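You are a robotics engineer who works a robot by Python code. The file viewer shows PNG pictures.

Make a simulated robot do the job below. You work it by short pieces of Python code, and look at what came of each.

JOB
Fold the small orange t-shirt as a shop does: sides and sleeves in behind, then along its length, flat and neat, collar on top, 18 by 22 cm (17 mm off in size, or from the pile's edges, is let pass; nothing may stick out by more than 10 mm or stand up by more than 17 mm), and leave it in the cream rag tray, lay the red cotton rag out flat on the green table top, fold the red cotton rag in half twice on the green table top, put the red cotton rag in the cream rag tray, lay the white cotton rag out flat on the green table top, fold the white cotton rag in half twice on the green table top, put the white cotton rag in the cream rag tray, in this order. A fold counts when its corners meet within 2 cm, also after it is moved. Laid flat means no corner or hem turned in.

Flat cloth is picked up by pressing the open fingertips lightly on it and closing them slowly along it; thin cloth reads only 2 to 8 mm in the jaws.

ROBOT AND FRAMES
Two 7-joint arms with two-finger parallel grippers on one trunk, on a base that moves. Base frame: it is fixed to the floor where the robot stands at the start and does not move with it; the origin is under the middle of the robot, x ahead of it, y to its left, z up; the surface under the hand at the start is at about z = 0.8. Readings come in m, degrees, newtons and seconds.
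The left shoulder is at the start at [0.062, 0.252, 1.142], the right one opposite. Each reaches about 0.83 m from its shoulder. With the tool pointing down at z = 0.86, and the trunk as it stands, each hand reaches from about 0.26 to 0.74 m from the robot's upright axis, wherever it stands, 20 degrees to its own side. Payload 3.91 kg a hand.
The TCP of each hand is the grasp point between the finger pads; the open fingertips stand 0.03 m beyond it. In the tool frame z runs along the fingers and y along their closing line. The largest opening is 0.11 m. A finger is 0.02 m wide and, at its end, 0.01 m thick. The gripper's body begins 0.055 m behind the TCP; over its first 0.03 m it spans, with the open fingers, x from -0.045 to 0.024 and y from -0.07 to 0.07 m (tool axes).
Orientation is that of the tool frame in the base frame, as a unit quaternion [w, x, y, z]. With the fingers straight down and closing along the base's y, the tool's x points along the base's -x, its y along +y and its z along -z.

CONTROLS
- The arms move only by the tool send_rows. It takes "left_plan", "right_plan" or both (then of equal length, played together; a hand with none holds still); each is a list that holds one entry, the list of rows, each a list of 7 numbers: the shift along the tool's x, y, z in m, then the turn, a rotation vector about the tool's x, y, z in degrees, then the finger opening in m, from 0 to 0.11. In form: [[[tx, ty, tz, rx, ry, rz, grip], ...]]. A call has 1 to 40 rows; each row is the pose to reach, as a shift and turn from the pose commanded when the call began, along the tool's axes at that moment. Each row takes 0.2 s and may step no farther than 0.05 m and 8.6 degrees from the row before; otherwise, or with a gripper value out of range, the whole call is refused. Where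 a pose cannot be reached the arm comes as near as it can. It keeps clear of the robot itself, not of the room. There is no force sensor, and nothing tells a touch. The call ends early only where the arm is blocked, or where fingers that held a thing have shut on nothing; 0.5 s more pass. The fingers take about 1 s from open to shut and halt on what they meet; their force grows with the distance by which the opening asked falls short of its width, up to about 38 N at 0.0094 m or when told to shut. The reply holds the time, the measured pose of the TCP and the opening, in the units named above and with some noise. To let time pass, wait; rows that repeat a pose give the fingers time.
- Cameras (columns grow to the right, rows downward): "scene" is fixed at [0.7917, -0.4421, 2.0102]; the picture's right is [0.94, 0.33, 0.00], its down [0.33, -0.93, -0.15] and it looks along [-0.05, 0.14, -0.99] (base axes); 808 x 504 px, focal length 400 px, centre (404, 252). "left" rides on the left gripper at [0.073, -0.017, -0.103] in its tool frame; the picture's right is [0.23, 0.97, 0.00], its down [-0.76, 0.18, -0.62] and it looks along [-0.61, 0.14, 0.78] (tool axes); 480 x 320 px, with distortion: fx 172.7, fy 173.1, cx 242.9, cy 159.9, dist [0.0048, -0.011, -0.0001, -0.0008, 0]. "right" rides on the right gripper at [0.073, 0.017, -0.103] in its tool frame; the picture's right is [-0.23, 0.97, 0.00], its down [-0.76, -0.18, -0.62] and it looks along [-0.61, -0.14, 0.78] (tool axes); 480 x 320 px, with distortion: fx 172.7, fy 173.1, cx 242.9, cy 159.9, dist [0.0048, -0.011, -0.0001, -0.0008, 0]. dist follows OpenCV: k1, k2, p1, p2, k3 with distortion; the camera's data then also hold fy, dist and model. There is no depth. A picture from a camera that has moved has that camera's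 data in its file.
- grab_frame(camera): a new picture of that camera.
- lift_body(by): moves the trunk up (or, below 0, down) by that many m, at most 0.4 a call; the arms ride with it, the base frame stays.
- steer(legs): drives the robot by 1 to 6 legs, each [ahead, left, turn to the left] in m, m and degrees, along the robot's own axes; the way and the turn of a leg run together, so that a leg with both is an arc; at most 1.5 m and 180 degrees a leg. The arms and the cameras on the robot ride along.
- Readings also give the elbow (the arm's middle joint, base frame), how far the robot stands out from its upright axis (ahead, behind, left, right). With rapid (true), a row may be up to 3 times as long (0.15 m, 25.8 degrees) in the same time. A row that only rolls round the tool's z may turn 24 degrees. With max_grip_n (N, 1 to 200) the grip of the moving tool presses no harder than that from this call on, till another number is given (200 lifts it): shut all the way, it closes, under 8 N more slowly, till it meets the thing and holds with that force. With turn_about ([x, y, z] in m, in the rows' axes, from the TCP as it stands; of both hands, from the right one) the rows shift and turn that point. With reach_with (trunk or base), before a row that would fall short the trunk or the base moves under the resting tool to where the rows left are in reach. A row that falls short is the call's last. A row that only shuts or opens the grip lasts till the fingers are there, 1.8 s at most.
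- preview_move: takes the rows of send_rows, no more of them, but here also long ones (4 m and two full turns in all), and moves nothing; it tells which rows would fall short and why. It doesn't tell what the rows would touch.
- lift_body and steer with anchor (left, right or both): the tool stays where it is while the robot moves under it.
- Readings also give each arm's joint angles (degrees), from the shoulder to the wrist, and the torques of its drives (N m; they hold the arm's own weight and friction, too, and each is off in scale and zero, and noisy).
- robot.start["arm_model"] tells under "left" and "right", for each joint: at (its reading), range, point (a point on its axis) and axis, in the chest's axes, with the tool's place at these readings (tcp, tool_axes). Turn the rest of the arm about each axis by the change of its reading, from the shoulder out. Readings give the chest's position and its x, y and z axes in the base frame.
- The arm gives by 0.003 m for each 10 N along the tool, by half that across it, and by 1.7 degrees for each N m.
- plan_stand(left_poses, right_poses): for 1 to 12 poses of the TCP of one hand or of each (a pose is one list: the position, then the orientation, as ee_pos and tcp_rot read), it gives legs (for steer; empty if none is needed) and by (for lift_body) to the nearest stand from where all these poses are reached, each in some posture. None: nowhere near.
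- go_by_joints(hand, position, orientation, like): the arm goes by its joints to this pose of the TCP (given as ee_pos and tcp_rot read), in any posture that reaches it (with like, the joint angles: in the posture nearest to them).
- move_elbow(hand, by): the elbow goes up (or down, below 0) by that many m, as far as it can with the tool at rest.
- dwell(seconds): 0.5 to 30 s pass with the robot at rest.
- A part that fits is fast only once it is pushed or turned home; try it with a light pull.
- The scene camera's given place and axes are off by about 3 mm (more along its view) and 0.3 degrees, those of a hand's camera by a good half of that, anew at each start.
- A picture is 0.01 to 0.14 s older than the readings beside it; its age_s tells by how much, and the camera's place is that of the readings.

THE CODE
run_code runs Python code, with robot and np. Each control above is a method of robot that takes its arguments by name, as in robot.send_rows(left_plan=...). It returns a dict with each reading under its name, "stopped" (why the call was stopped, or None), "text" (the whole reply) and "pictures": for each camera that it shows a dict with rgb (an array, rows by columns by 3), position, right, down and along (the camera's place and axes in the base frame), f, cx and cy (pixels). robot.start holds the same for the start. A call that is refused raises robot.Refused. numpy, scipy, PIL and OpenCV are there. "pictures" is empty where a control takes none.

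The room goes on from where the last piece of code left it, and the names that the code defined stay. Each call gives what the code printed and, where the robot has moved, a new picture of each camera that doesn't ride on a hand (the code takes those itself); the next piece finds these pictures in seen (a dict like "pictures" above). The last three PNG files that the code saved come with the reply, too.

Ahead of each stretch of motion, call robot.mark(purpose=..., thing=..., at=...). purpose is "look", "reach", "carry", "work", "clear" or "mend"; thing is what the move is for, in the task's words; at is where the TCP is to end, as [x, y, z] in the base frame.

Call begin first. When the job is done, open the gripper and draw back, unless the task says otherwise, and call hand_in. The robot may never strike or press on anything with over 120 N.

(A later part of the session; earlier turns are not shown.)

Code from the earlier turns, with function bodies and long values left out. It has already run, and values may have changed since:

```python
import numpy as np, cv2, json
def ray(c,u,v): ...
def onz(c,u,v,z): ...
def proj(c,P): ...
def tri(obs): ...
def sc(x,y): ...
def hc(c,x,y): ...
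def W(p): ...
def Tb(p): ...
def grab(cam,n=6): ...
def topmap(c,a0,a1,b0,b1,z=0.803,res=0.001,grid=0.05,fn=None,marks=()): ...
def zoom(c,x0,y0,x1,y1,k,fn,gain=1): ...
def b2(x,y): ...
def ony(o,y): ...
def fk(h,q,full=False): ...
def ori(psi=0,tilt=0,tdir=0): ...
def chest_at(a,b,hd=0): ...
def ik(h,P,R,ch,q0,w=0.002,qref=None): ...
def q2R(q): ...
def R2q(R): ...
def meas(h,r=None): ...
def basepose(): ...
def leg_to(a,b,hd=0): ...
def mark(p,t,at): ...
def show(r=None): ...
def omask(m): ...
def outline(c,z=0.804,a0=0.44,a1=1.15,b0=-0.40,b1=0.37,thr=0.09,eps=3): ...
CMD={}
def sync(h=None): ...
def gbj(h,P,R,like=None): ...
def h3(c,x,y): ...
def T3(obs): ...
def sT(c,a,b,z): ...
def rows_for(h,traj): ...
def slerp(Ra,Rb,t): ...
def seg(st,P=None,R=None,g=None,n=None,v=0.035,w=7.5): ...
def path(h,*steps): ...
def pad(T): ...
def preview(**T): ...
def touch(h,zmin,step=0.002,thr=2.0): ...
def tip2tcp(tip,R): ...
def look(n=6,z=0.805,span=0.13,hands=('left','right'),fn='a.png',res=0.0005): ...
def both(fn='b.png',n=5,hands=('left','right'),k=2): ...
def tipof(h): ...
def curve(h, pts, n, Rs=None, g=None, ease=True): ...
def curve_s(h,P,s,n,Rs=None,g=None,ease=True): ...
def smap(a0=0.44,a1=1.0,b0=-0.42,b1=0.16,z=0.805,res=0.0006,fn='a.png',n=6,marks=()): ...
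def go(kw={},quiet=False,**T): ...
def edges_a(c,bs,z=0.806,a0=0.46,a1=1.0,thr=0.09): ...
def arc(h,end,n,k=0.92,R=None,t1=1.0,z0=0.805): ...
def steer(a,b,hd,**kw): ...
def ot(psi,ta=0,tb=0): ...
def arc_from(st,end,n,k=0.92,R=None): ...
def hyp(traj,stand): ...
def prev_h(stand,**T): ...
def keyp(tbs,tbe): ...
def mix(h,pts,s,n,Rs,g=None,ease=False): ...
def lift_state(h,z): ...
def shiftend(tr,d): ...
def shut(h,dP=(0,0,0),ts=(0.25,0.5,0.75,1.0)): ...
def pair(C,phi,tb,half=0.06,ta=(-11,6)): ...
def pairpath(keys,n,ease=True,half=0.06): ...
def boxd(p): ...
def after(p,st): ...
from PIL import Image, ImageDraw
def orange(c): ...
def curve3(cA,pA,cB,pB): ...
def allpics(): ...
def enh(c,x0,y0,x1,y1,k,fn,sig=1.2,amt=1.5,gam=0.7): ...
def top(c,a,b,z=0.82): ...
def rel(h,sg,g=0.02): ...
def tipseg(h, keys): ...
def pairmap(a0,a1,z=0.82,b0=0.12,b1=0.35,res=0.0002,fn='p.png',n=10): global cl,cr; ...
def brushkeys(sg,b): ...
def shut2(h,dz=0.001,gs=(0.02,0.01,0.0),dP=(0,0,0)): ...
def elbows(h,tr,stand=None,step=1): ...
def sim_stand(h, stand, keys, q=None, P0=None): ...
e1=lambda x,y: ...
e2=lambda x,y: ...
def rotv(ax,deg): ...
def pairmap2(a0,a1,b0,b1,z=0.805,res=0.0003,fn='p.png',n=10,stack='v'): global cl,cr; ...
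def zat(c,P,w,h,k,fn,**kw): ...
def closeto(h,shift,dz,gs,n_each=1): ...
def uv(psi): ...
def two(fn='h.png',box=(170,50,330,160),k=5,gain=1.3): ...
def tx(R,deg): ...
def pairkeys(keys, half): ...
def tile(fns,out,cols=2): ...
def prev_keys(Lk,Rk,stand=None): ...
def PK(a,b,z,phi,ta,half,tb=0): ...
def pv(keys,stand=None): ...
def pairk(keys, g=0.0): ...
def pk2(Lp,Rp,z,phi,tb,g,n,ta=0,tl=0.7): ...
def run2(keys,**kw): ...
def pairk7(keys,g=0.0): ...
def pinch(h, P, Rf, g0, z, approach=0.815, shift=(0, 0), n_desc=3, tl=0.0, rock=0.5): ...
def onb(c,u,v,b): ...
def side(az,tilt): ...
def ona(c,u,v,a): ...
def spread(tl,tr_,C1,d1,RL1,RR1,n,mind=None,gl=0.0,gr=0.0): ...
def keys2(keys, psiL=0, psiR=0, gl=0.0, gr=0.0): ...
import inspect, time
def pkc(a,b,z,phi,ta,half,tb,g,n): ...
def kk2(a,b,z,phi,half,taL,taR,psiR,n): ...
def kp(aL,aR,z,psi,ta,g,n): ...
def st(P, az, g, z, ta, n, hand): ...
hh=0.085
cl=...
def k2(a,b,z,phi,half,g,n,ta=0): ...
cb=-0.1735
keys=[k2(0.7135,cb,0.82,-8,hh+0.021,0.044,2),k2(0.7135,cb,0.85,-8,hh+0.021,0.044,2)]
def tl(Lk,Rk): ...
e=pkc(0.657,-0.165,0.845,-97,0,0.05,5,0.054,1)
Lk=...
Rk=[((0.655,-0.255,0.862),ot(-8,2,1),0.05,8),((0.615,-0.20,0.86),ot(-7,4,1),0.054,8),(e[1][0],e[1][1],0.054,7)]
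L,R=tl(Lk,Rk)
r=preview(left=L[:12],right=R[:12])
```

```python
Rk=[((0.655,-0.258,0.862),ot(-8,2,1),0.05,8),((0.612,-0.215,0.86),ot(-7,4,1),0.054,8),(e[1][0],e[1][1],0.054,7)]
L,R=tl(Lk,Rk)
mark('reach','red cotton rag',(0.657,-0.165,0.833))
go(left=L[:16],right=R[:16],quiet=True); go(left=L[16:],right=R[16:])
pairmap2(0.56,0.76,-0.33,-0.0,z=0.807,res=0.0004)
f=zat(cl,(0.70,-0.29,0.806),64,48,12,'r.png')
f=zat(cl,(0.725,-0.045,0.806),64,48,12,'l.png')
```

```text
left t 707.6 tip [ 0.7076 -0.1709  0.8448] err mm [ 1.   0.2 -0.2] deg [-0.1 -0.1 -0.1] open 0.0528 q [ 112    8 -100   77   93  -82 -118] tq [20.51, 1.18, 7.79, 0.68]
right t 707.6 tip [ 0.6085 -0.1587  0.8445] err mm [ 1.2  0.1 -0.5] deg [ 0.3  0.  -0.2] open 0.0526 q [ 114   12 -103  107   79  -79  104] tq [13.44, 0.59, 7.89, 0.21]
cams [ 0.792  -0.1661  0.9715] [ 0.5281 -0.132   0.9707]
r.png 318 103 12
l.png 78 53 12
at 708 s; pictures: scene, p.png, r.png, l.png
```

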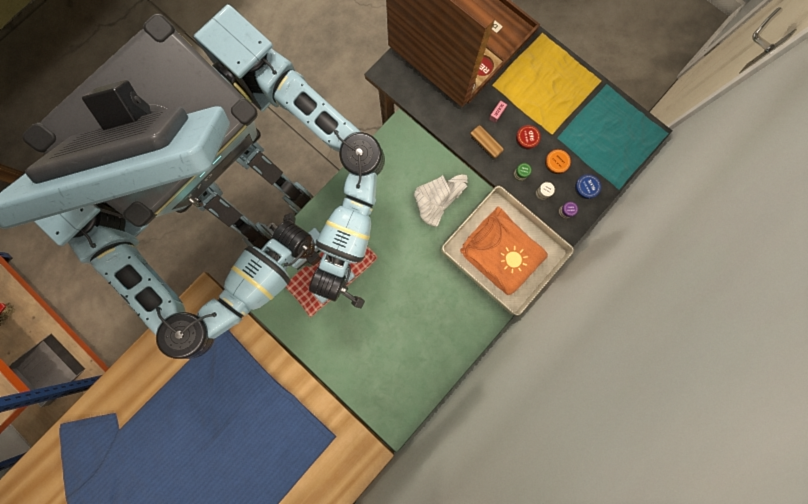

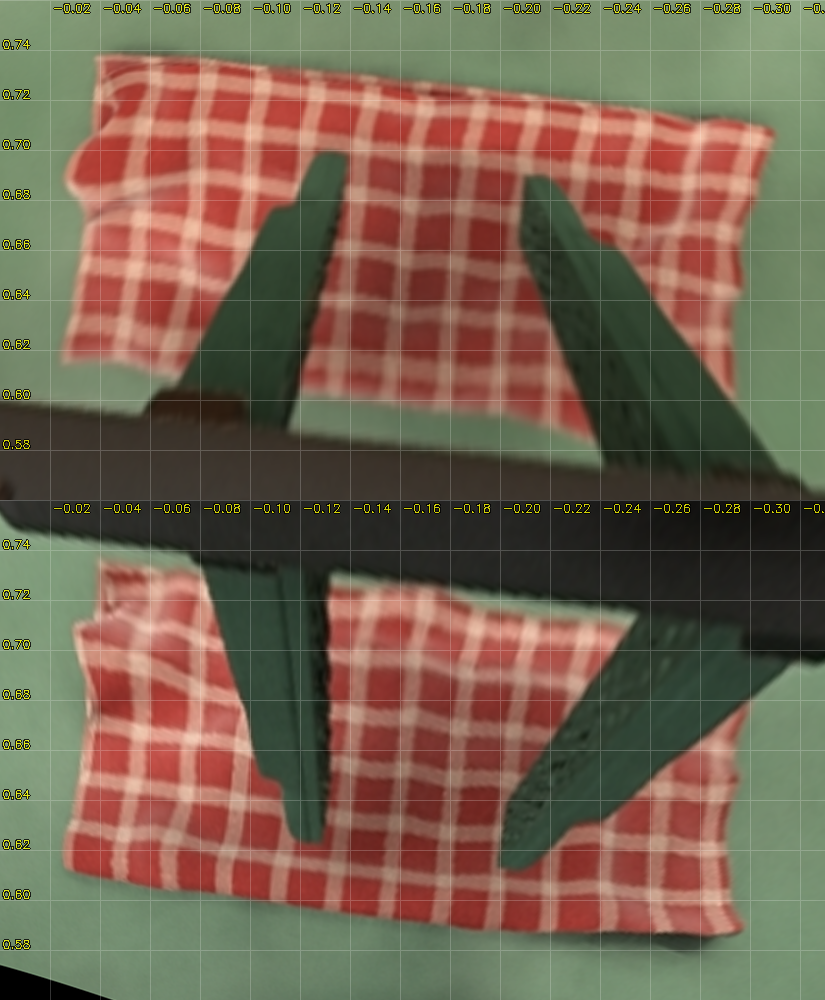

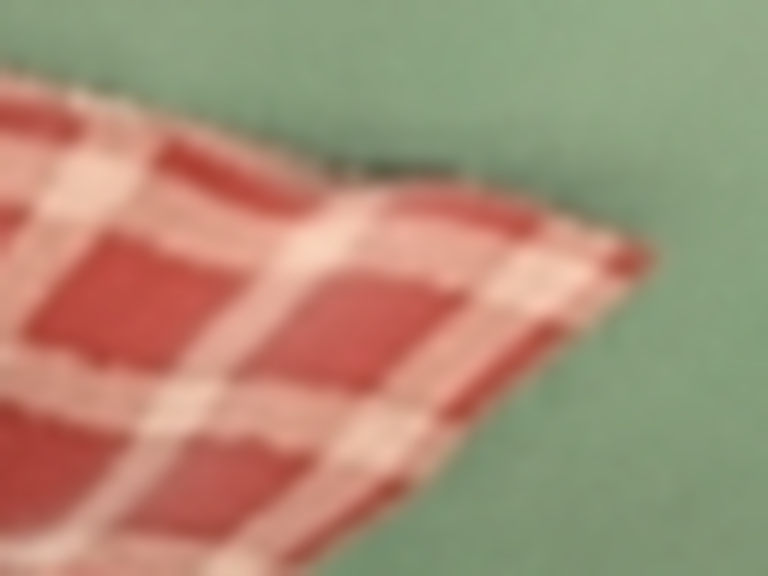

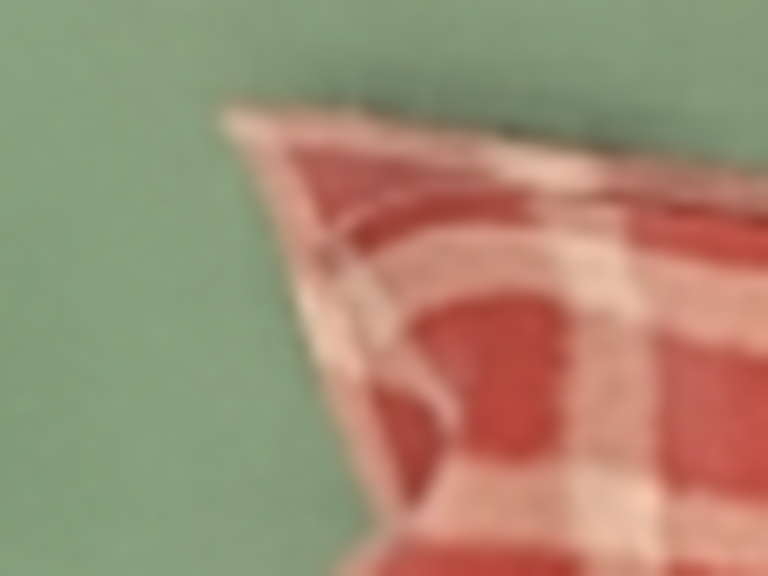

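```python
Lp=(0.7105,-0.173); Rp=(0.6065,-0.163); ph=-95.5
keys=[pk2(Lp,Rp,0.815,ph,5,0.056,2),pk2(Lp,Rp,0.8031,ph,5,0.056,3)]
for i,g in enumerate([0.049,0.042,0.035,0.028,0.02,0.012,0.0,0.0]):
    keys.append(pk2(Lp,Rp,0.8031,ph,5-0.12*(i+1),g,1))
keys.append(keys[-1])
run2(keys)
pairmap2(0.56,0.76,-0.33,-0.0,z=0.807,res=0.0004)
mark('work','red cotton rag',(0.658,-0.168,0.89))
run2([pk2(Lp,Rp,0.82,ph,4,0.0,2),pk2(Lp,Rp,0.86,ph,4,0.0,2)])
cl=grab('left',12); enh(cl,140,50,360,170,5,'l.png',amt=0.6,gam=0.8)
cr=grab('right',12); enh(cr,140,50,360,170,5,'r.png',amt=0.6,gam=0.8)
```

```text
left t 710.9 tip [ 0.7109 -0.1733  0.8052] err mm [ 0.3 -0.4  2.1] deg [ 0.2 -0.  -0.2] open 0.0024 q [ 109    6 -102   74   90  -78 -117] tq [18.53, 0.89, 6.36, 0.05]
right t 710.9 tip [ 0.6077 -0.1625  0.8043] err mm [1.1 0.4 1.2] deg [ 0.3 -0.3 -0.2] open 0.0079 q [ 111   11 -106  105   76  -75  103] tq [12.57, -1.23, 6.55, -0.01]
cams [ 0.7932 -0.1668  0.9332] [ 0.5283 -0.1378  0.9315]
left t 712.2 tip [ 0.7113 -0.1725  0.8601] err mm [0.9 0.6 0.1] deg [-0.2  0.2 -0.3] open 0.0026 q [ 114    8 -100   78   94  -82 -116] tq [20.39, 0.34, 7.83, -0.43]
right t 712.2 tip [ 0.6078 -0.1631  0.8606] err mm [ 1.4 -0.1  0.6] deg [ 0.1  0.1 -0.1] open 0.0077 q [ 115   12 -101  108   82  -80  102] tq [13.12, -0.23, 7.57, -0.5]
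at 712 s; pictures: scene, p.png, l.png, r.png
```

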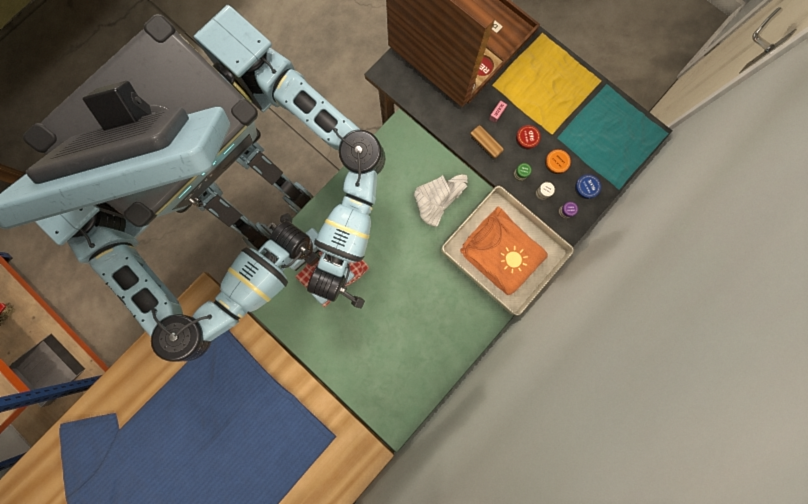

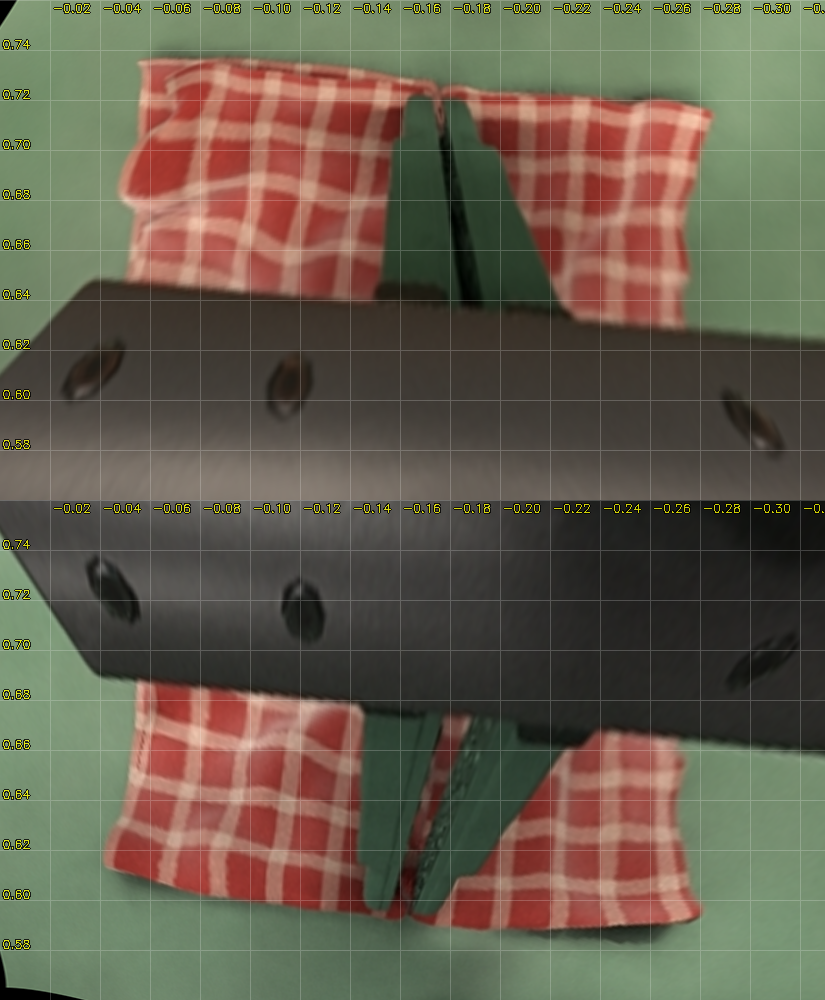

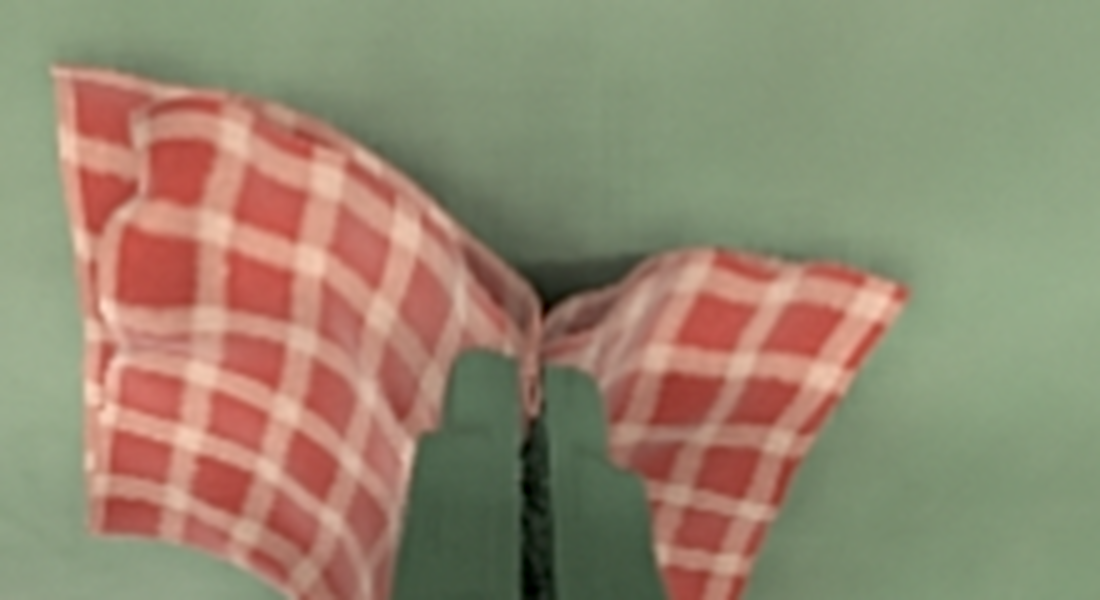

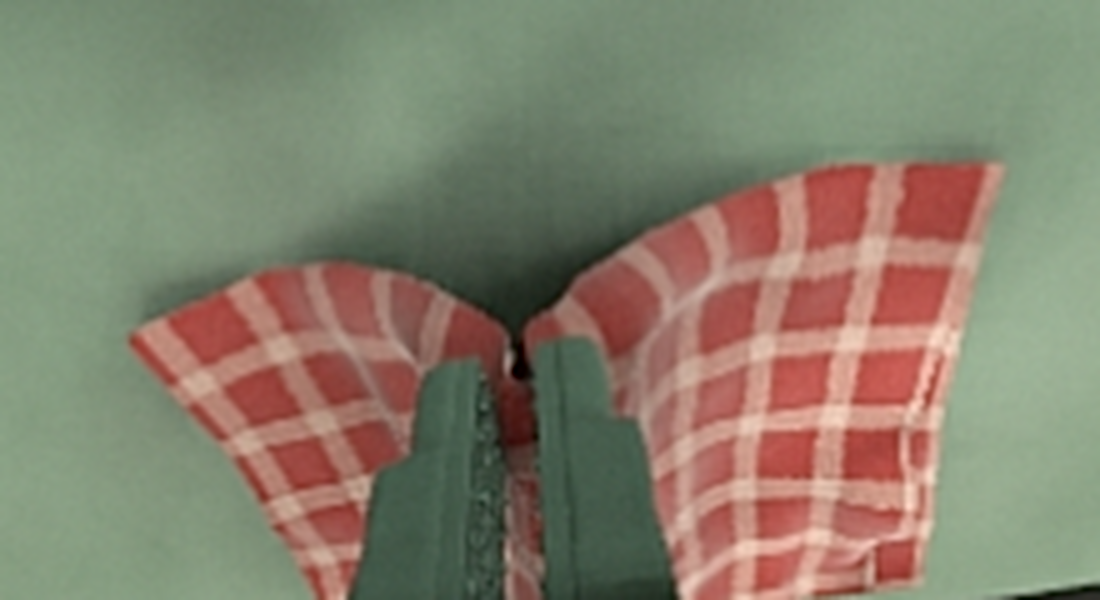

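```python
h2=0.0522; cb=-0.168; ca=0.6585
run2([pkc(ca,cb,0.915,ph,0,h2,4,0.0,3),pkc(ca,cb,0.945,ph,0,h2,4,0.0,2)])
cl=grab('left',16); enh(cl,202,50,302,140,10,'l.png',amt=0.6,gam=0.75)
cr=grab('right',16); enh(cr,192,50,292,140,10,'r.png',amt=0.6,gam=0.75)
```

```text
left t 713.6 tip [ 0.7107 -0.173   0.9451] err mm [0.3 0.1 0.1] deg [-0.2  0.2 -0.3] open 0.0026 q [ 121    8  -95   79  100  -89 -116] tq [20.66, 1.69, 8.1, -0.51]
right t 713.6 tip [ 0.6072 -0.1632  0.9449] err mm [ 0.6 -0.2 -0.1] deg [-0.  -0.  -0.1] open 0.0077 q [123  13 -94 109  92 -86 101] tq [12.92, 0.07, 7.69, -1.52]
at 715 s; pictures: scene, l.png, r.png
```

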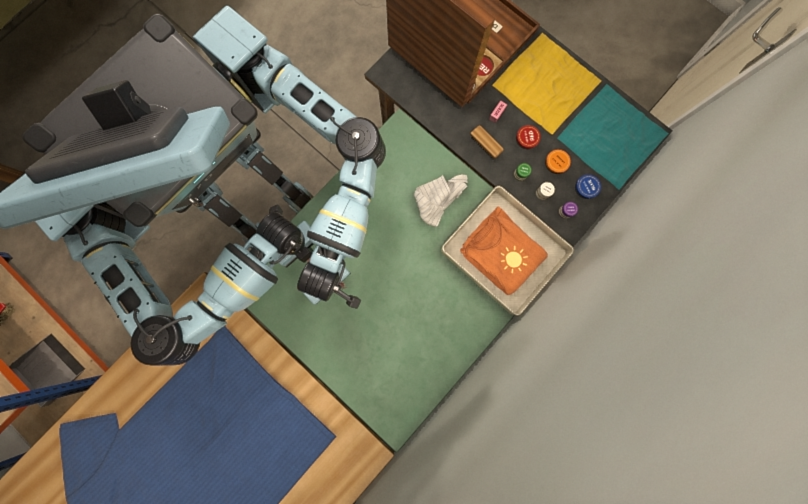

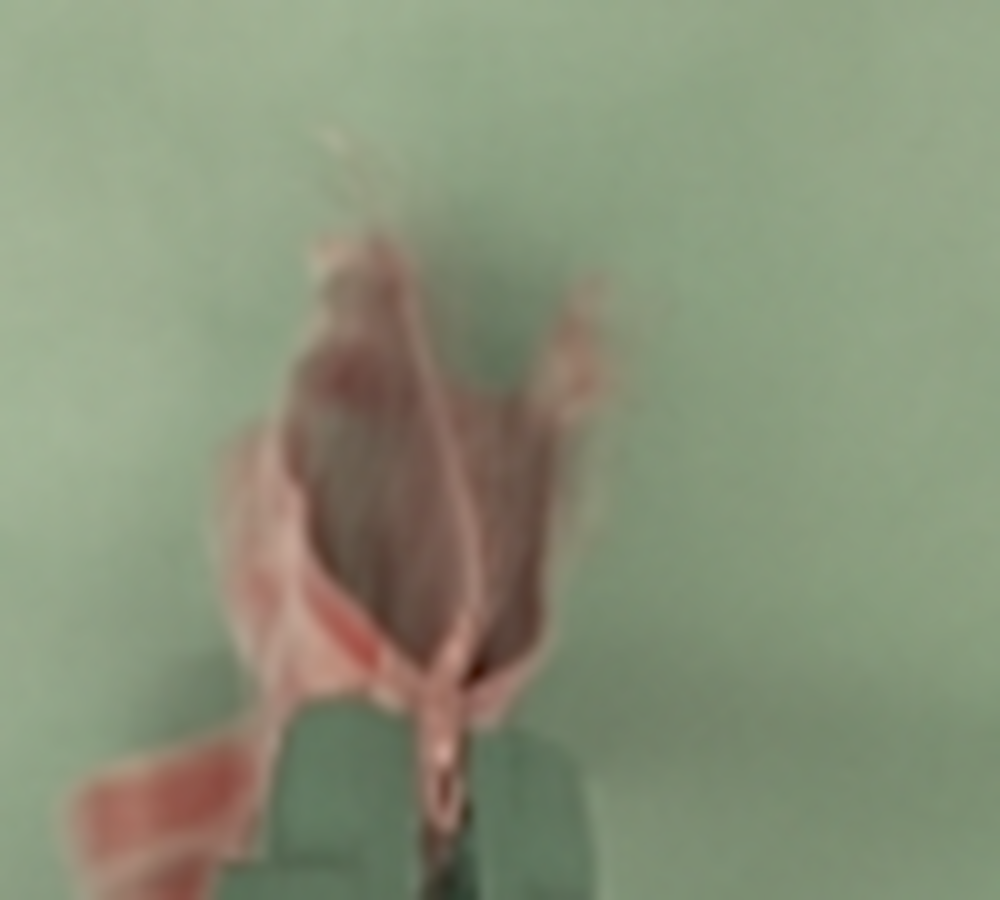

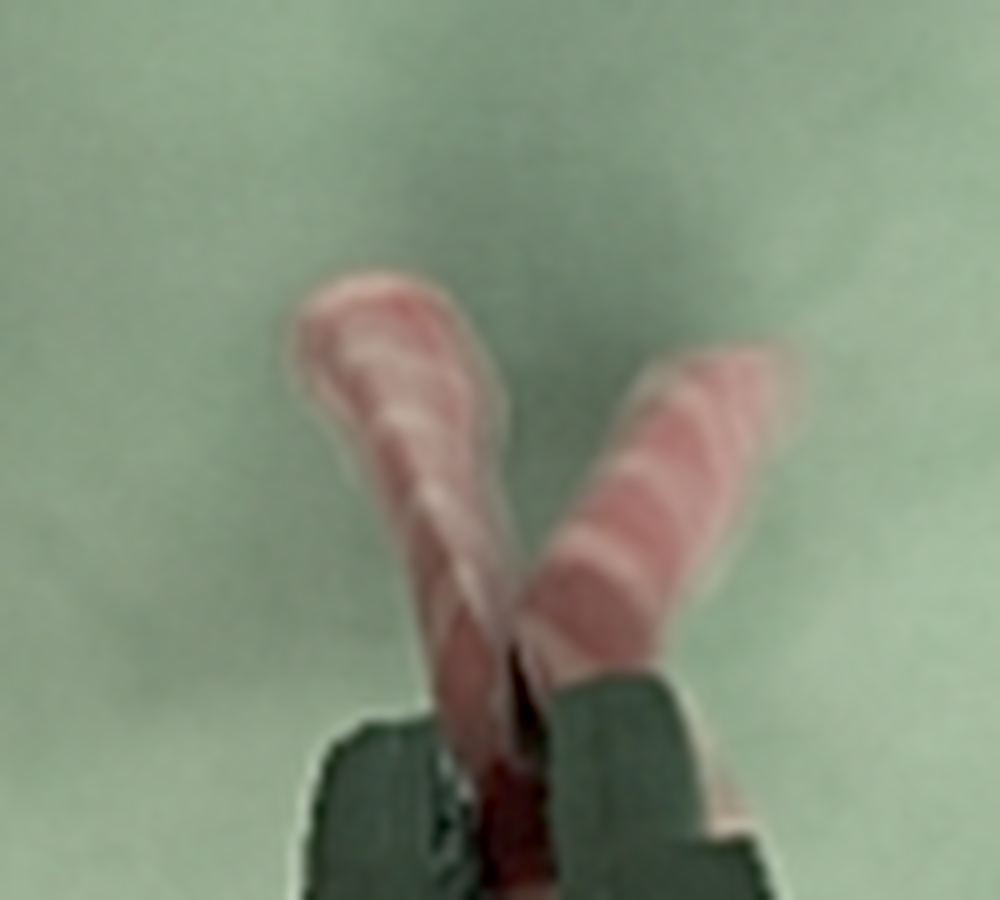

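```python
time.sleep(1.0)
cl=grab('left',10); enh(cl,202,50,302,140,10,'l.png',amt=0.6,gam=0.7)
cr=grab('right',10); enh(cr,192,50,292,140,10,'r.png',amt=0.6,gam=0.75)
```

```text
at 715 s; pictures: l.png, r.png
```

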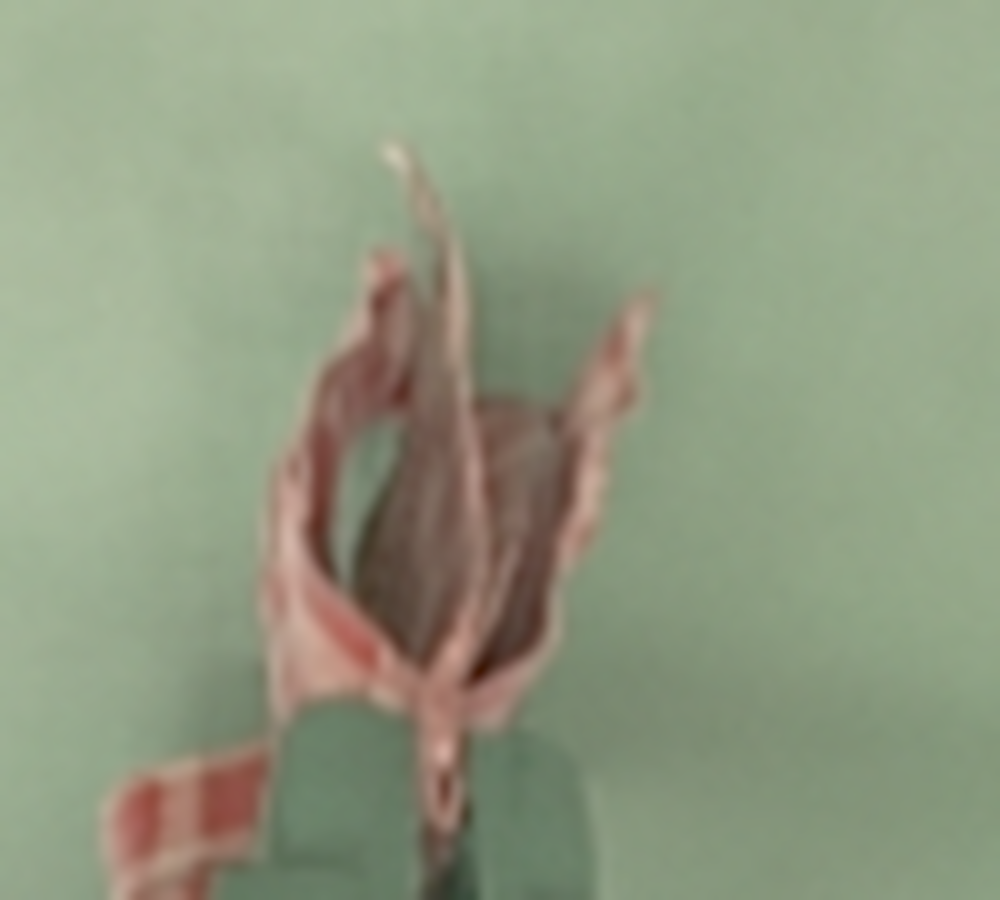

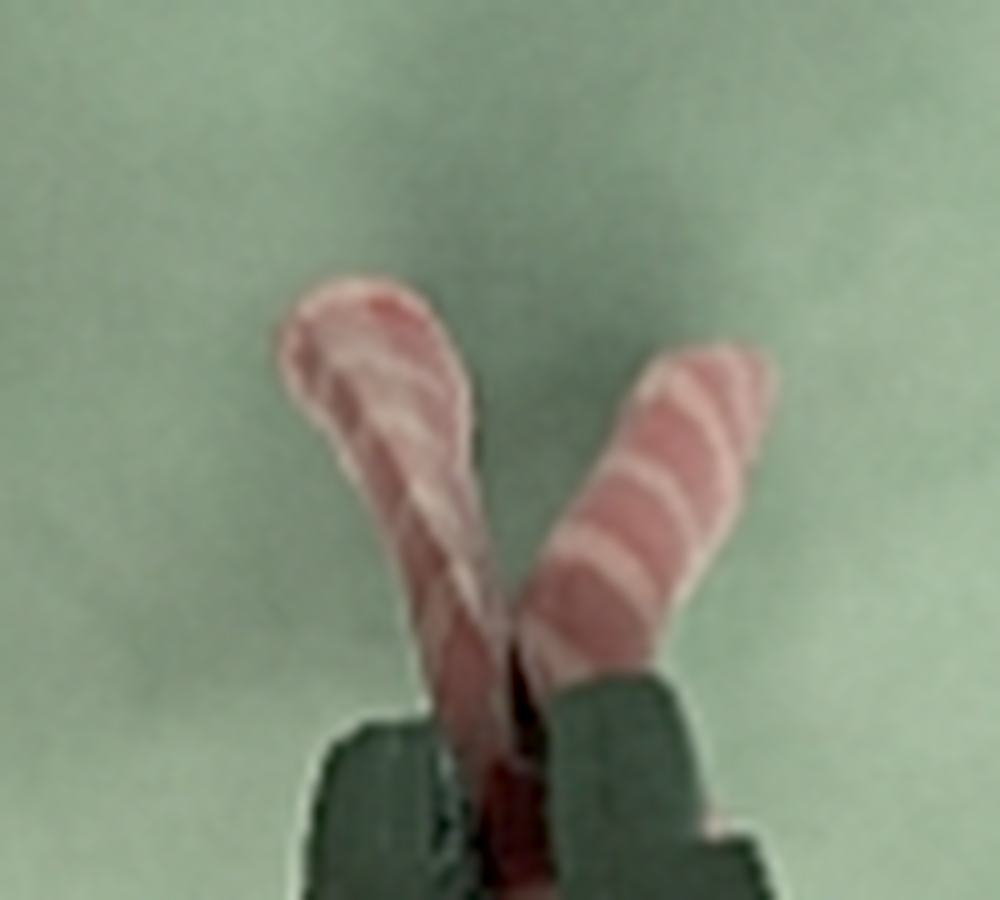

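```python
mb=-0.168
mark('work','red cotton rag',(0.655,mb,0.84))
keys=[pkc(0.73,mb,0.947,-62,4,h2,4,0.0,5),pkc(0.795,mb,0.943,-27,8,h2,4,0.0,5),pkc(0.83,mb,0.935,0,10,h2,4,0.0,5),
      pkc(0.82,mb,0.922,0,10,h2,4,0.0,2),pkc(0.787,mb,0.909,0,12,h2,4,0.0,2),pkc(0.755,mb,0.897,0,15,h2,4,0.0,2)]
r=preview(left=tipseg('left',[k[0] for k in keys]),right=tipseg('right',[k[1] for k in keys]))
if 'every row' in r['text']:
    run2(keys); time.sleep(0.5)
    cl=grab('left',10); enh(cl,202,45,302,140,9,'l.png',amt=0.6,gam=0.7)
    c=smap(0.68,0.86,-0.28,-0.06,z=0.805,res=0.0003,fn='a.png',n=10)
```

```text
every row is in reach
left t 719.8 tip [ 0.7551 -0.1156  0.8967] err mm [ 0.2  0.3 -0.3] deg [-0.2  0.2 -0.2] open 0.0026 q [ 121   22 -104   95   81  -70  -15] tq [19.46, 0.6, 8.57, -0.78]
right t 719.8 tip [ 0.7553 -0.2207  0.8965] err mm [ 0.3 -0.5 -0.5] deg [ 0. -0.  0.] open 0.0072 q [118  22 -99  95  77 -73 -14] tq [14.73, -0.46, 8.39, -1.04]
at 720 s; pictures: scene, l.png, a.png
```

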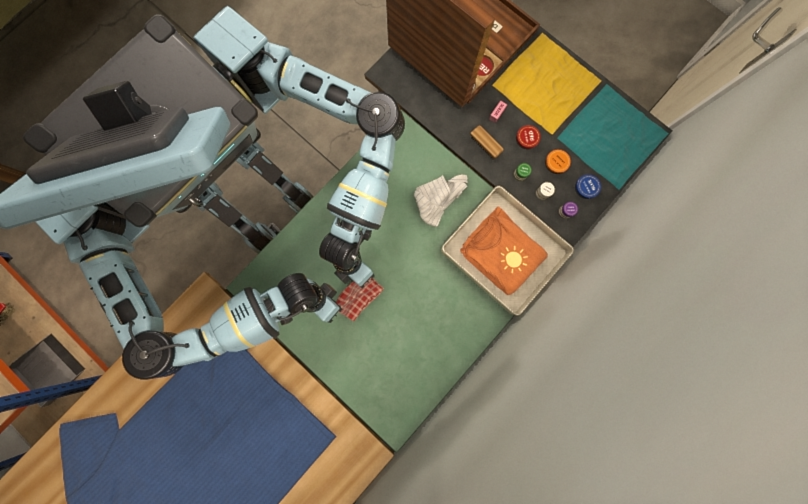

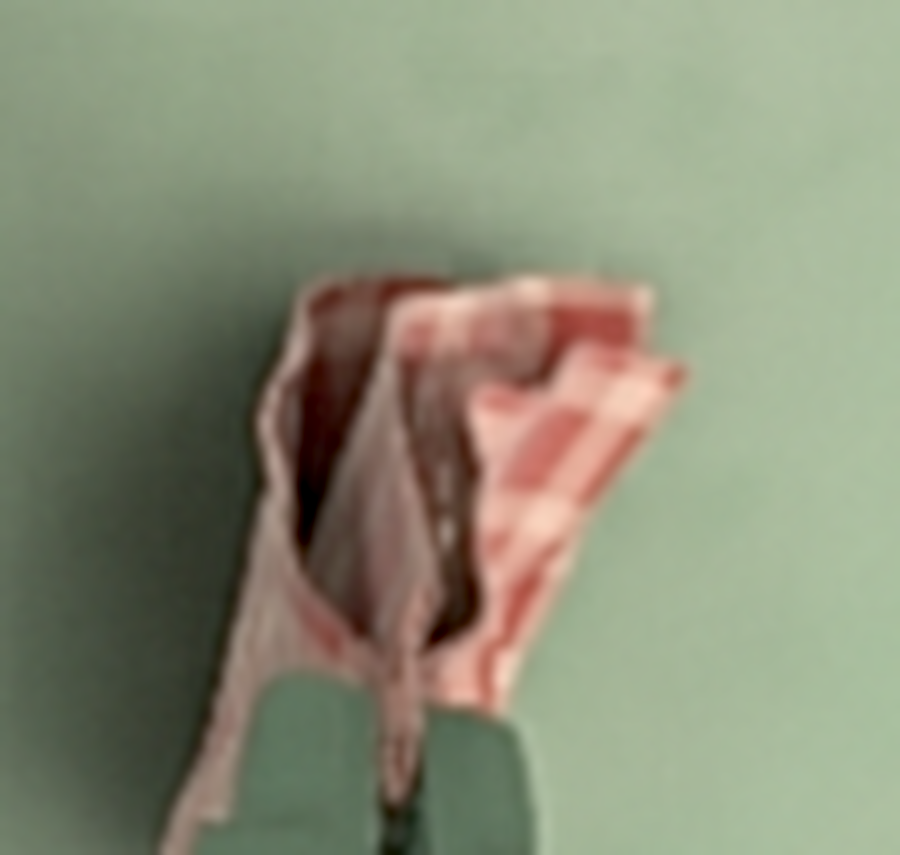

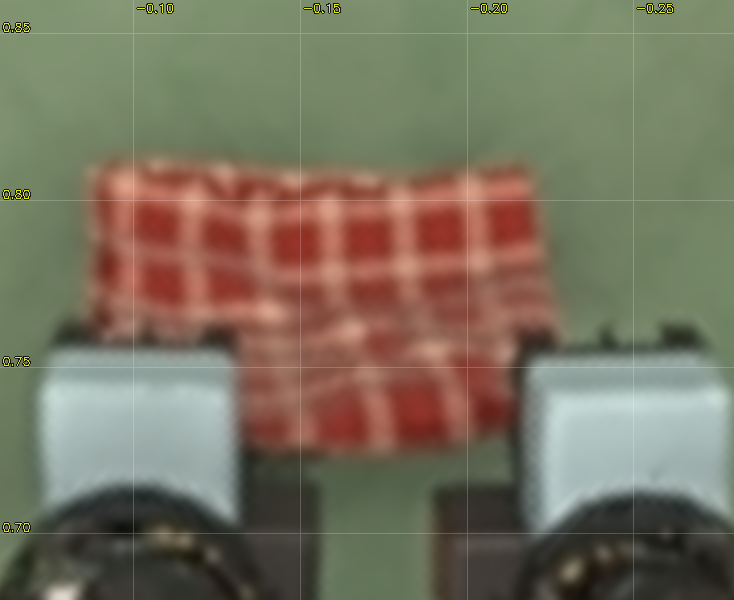

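```python
keys=[pkc(0.718,mb,0.867,0,20,h2,4,0.0,3),pkc(0.686,mb,0.834,0,27,h2,4,0.0,3),pkc(0.669,mb,0.814,0,33,h2,4,0.0,2)]
r=preview(left=tipseg('left',[k[0] for k in keys]),right=tipseg('right',[k[1] for k in keys]))
if 'every row' in r['text']:
    run2(keys); time.sleep(0.3)
    cl=grab('left',12); enh(cl,230,50,380,150,7,'l.png',amt=0.6,gam=0.75)
    c=smap(0.62,0.84,-0.28,-0.06,z=0.81,res=0.0003,fn='a.png',n=12)
```

```text
every row is in reach
left t 722.1 tip [ 0.669  -0.1161  0.8142] err mm [ 0.  -0.2  0.2] deg [-0.1  0.  -0.1] open 0.0026 q [ 113   22 -115  120   40  -74   21] tq [16.82, 0.4, 7.14, 1.61]
right t 722.1 tip [ 0.6696 -0.2197  0.814 ] err mm [0.6 0.5 0. ] deg [-0.   0.1  0.1] open 0.0024 q [ 109   23 -111  120   38  -77   18] tq [12.36, -0.35, 7.07, 0.49]
at 722 s; pictures: scene, l.png, a.png
```

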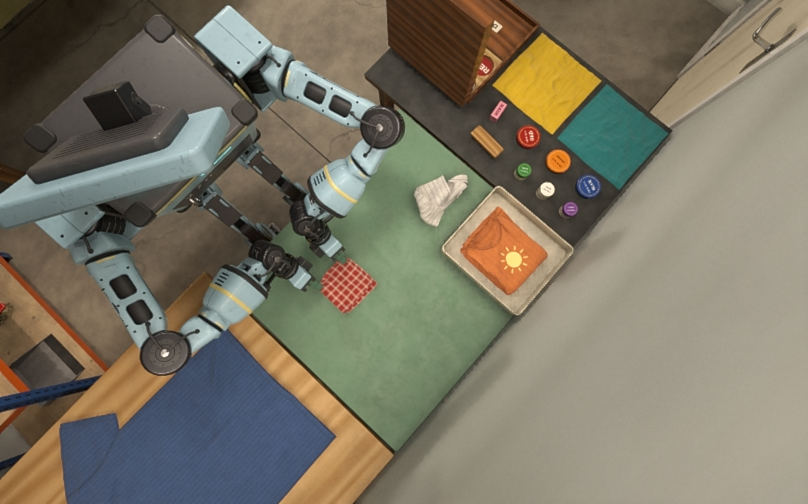

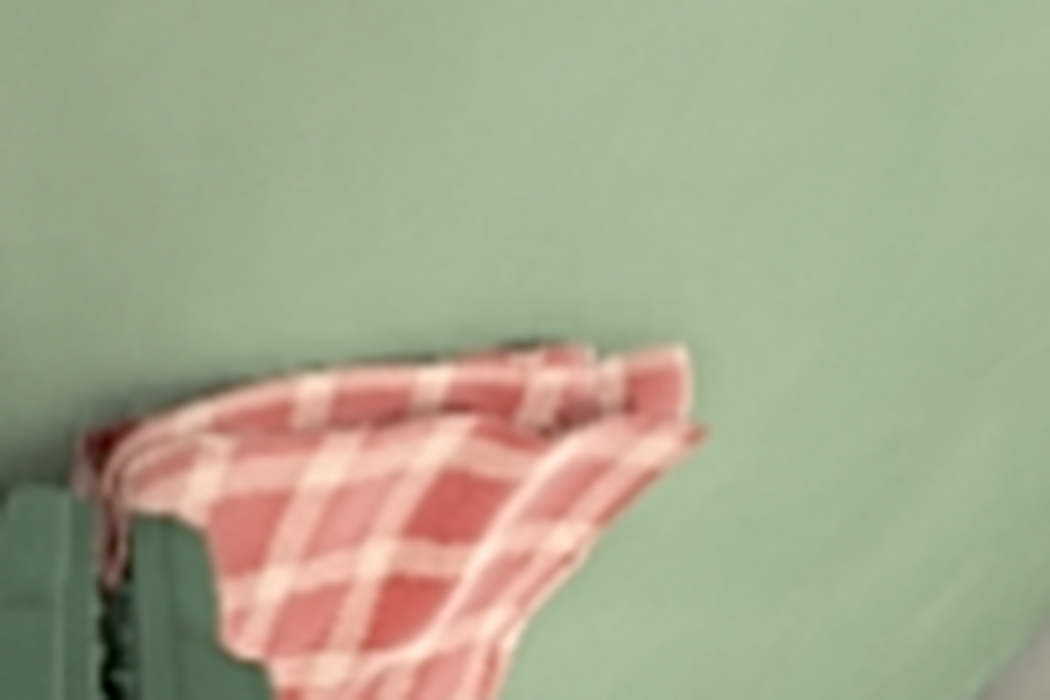

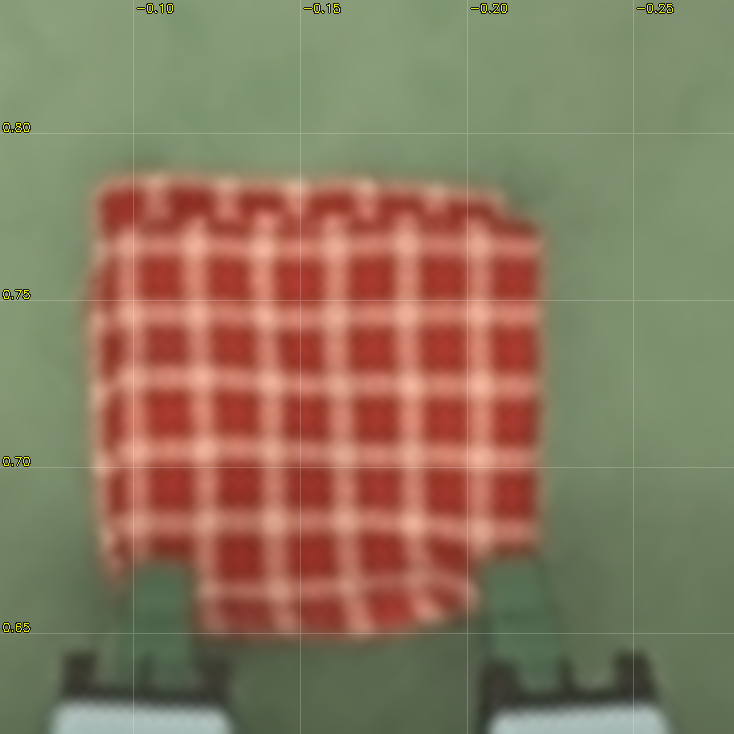

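```python
cl=grab('left',24); enh(cl,295,88,340,122,22,'l.png',amt=1.0,gam=0.75)
def P(c,x,y,z): return Tb(onz(c,x,y,z)).round(4)
print('cam',Tb(cl['position']))
for nm,(x,y) in dict(A=(327.5,99),D=(314,99.3),C=(330.6,110.8)).items():
    print(nm,[P(cl,x,y,z) for z in (0.804,0.81,0.82,0.83)])
c=grab('scene',24); f=zat(c,(0.765,-0.105,0.81),30,24,30,'r.png',amt=1.0)
```

```text
cam [ 0.5862 -0.0342  0.9131]
A [array([ 0.7894, -0.0956,  0.804 ]), array([ 0.7782, -0.0922,  0.81  ]), array([ 0.7596, -0.0866,  0.82  ]), array([ 0.741, -0.081,  0.83 ])]
D [array([ 0.7632, -0.0951,  0.804 ]), array([ 0.7535, -0.0918,  0.81  ]), array([ 0.7373, -0.0862,  0.82  ]), array([ 0.721 , -0.0806,  0.83  ])]
C [array([ 0.8126, -0.1128,  0.804 ]), array([ 0.8002, -0.1084,  0.81  ]), array([ 0.7794, -0.1012,  0.82  ]), array([ 0.7587, -0.094 ,  0.83  ])]
r.png 353 270 30
at 722 s; pictures: l.png, r.png
```

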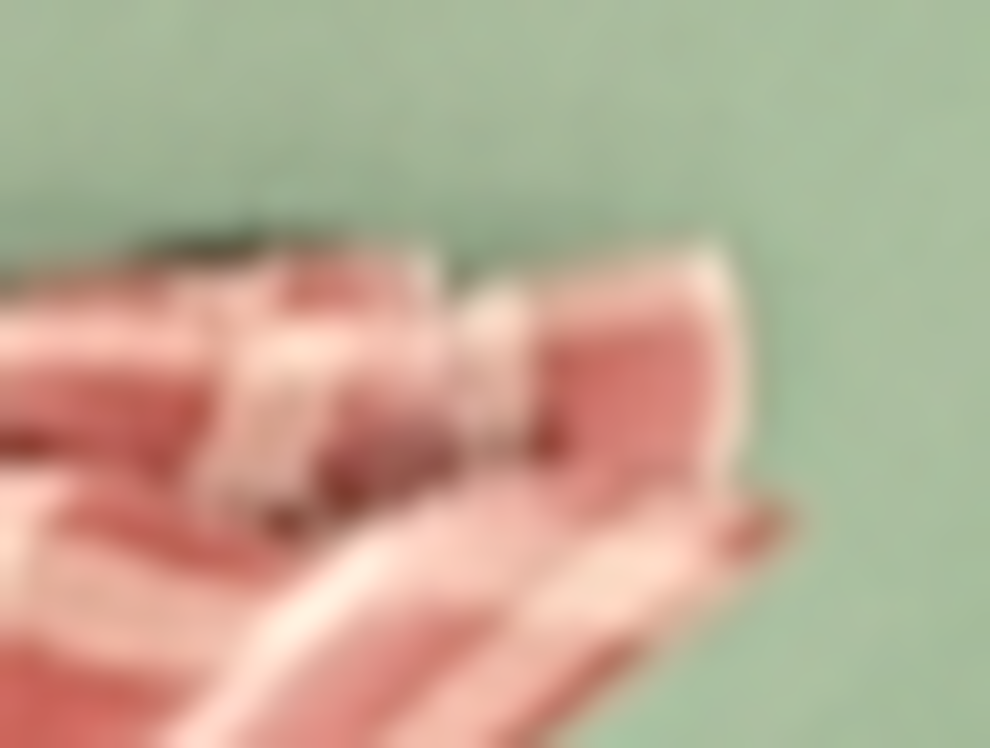

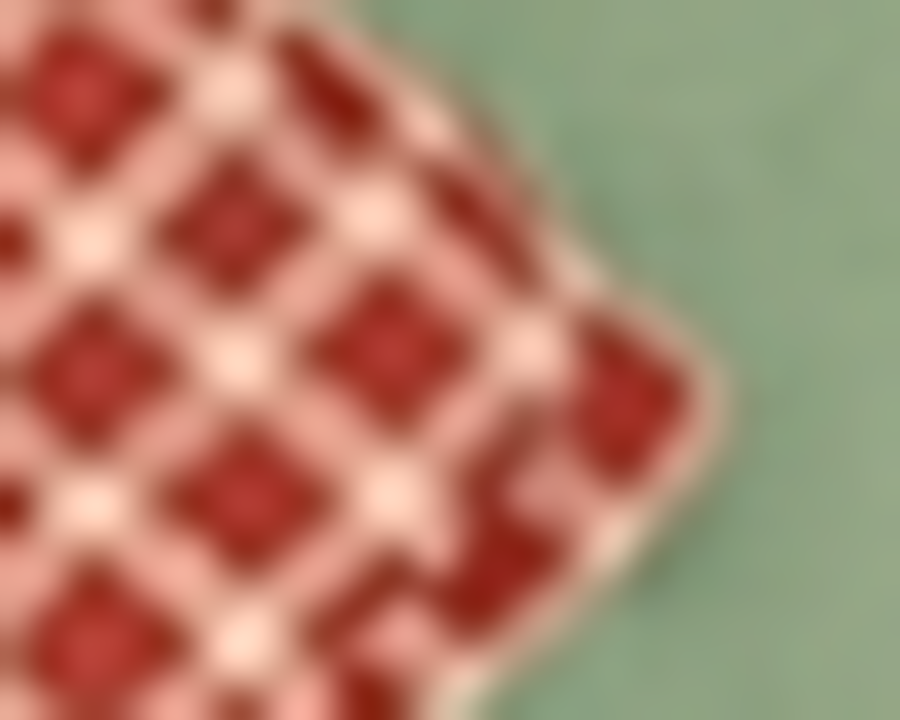

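```python
mark('work','red cotton rag',(0.742,-0.113,0.836))
r0=PK(0.669,mb,0.814,0,33,h2,4)[1]
zax=r0[1][:,2]
Rk=[(r0[0],r0[1],0.018,2),(r0[0]-zax*0.035,r0[1],0.022,2),((0.70,-0.228,0.865),ot(110,15,2),0.012,4),((0.745,-0.18,0.862),ot(150,0,0),0.0,5),((0.748,-0.115,0.845),ot(180,-5,0),0.0,5)]
R=tipseg('right',Rk)
r=preview(right=R+tipseg('right',[((0.742,-0.113,0.806),ot(180,-5,0),0.0,1)])[-1:])
if 'every row' in r['text']:
    go(right=R)
    cr=grab('right',16); topmap(cr,0.70,0.82,-0.19,-0.06,0.807,0.00015,0.01,'r.png')
    f=zat(cr,(0.775,-0.11,0.81),90,64,11,'p.png',gam=0.75)
    cl=grab('left',16); enh(cl,230,50,380,150,7,'l.png',amt=0.6,gam=0.75)
```

```text
every row is in reach
right t 726.4 tip [ 0.7489 -0.1145  0.8451] err mm [1.  0.4 0.1] deg [ 0.1  0.2 -0.1] open 0.0 q [ 111   -6 -100   53   96  -83 -121] tq [16.62, -0.41, 5.84, -0.95]
p.png 186 56 11
at 726 s; pictures: scene, r.png, p.png, l.png
```

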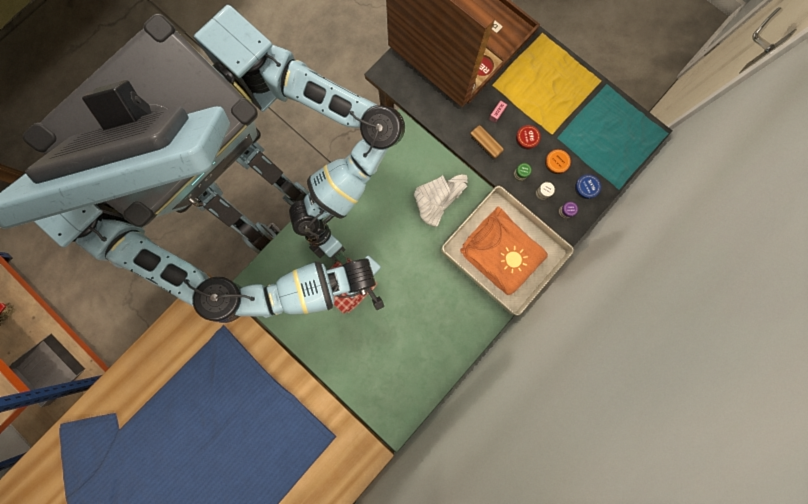

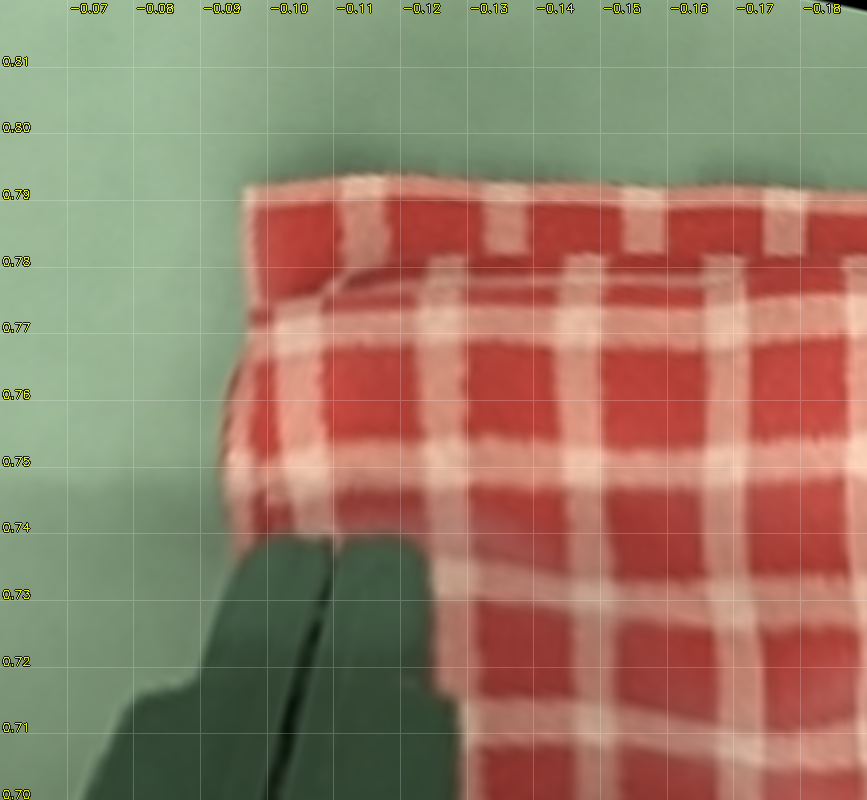

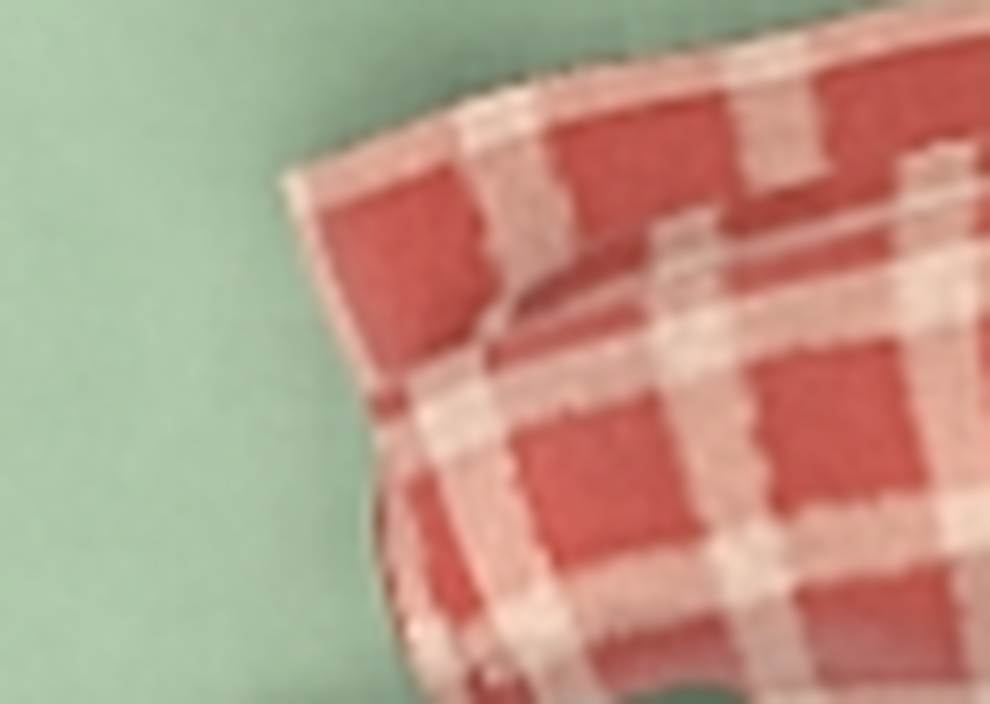

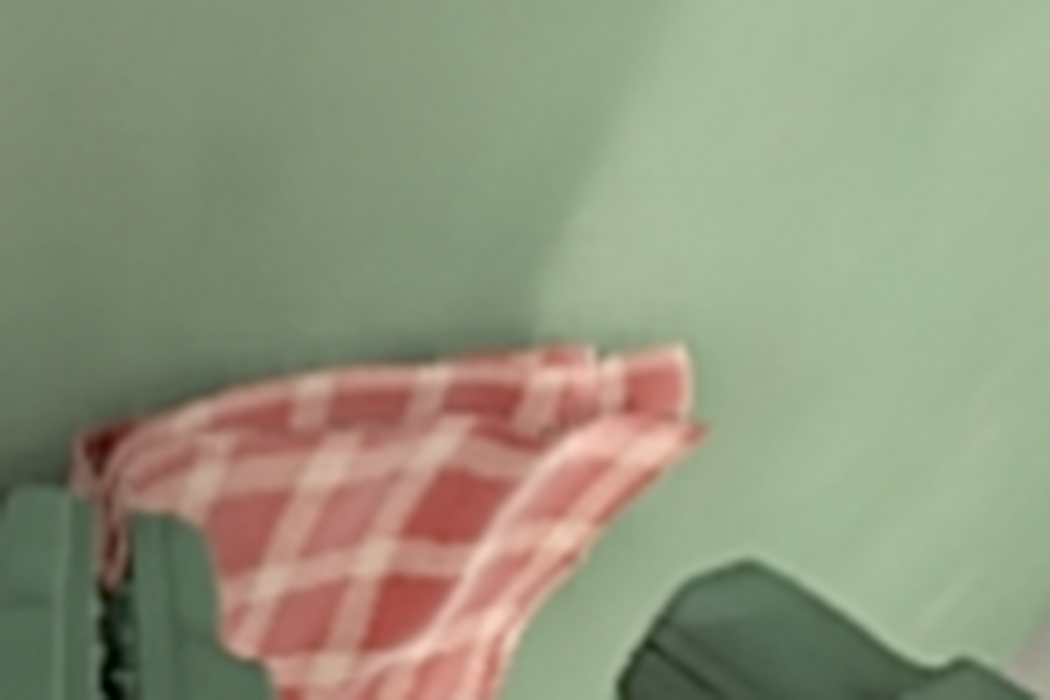

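```python
show()
print(tipof('left'),tipof('right'))
print({h:(np.round(CMD[h][0],4),CMD[h][2]) for h in CMD})
cl=grab('left',12); enh(cl,230,50,380,150,7,'l.png',amt=0.6,gam=0.75)
```

```text
t 726.4 stopped None base [ 0.2   -0.167  0.1  ] chest [ 0.243 -0.169  1.157]
  left [ 0.6531 -0.114   0.8397] z [ 0.53 -0.07 -0.84] x [ 0.04  1.   -0.06] open 0.0026 q [112.7, 22.2, -115.4, 119.6, 39.8, -73.9, 21.1] elb [0.58 0.18 1.12]
  right [ 0.7516 -0.1146  0.875 ] z [-0.09  0.   -1.  ] x [ 1.   -0.   -0.09] open 0.0 q [111.0, -5.6, -99.5, 53.4, 96.2, -82.6, -121.4] elb [ 0.59 -0.36  1.12]
[ 0.669  -0.1158  0.814 ] [ 0.748 -0.115  0.845]
{'left': (array([ 0.653 , -0.1137,  0.8393]), np.float64(0.0)), 'right': (array([ 0.7506, -0.115 ,  0.8749]), np.float64(0.0))}
at 726 s; pictures: l.png
```

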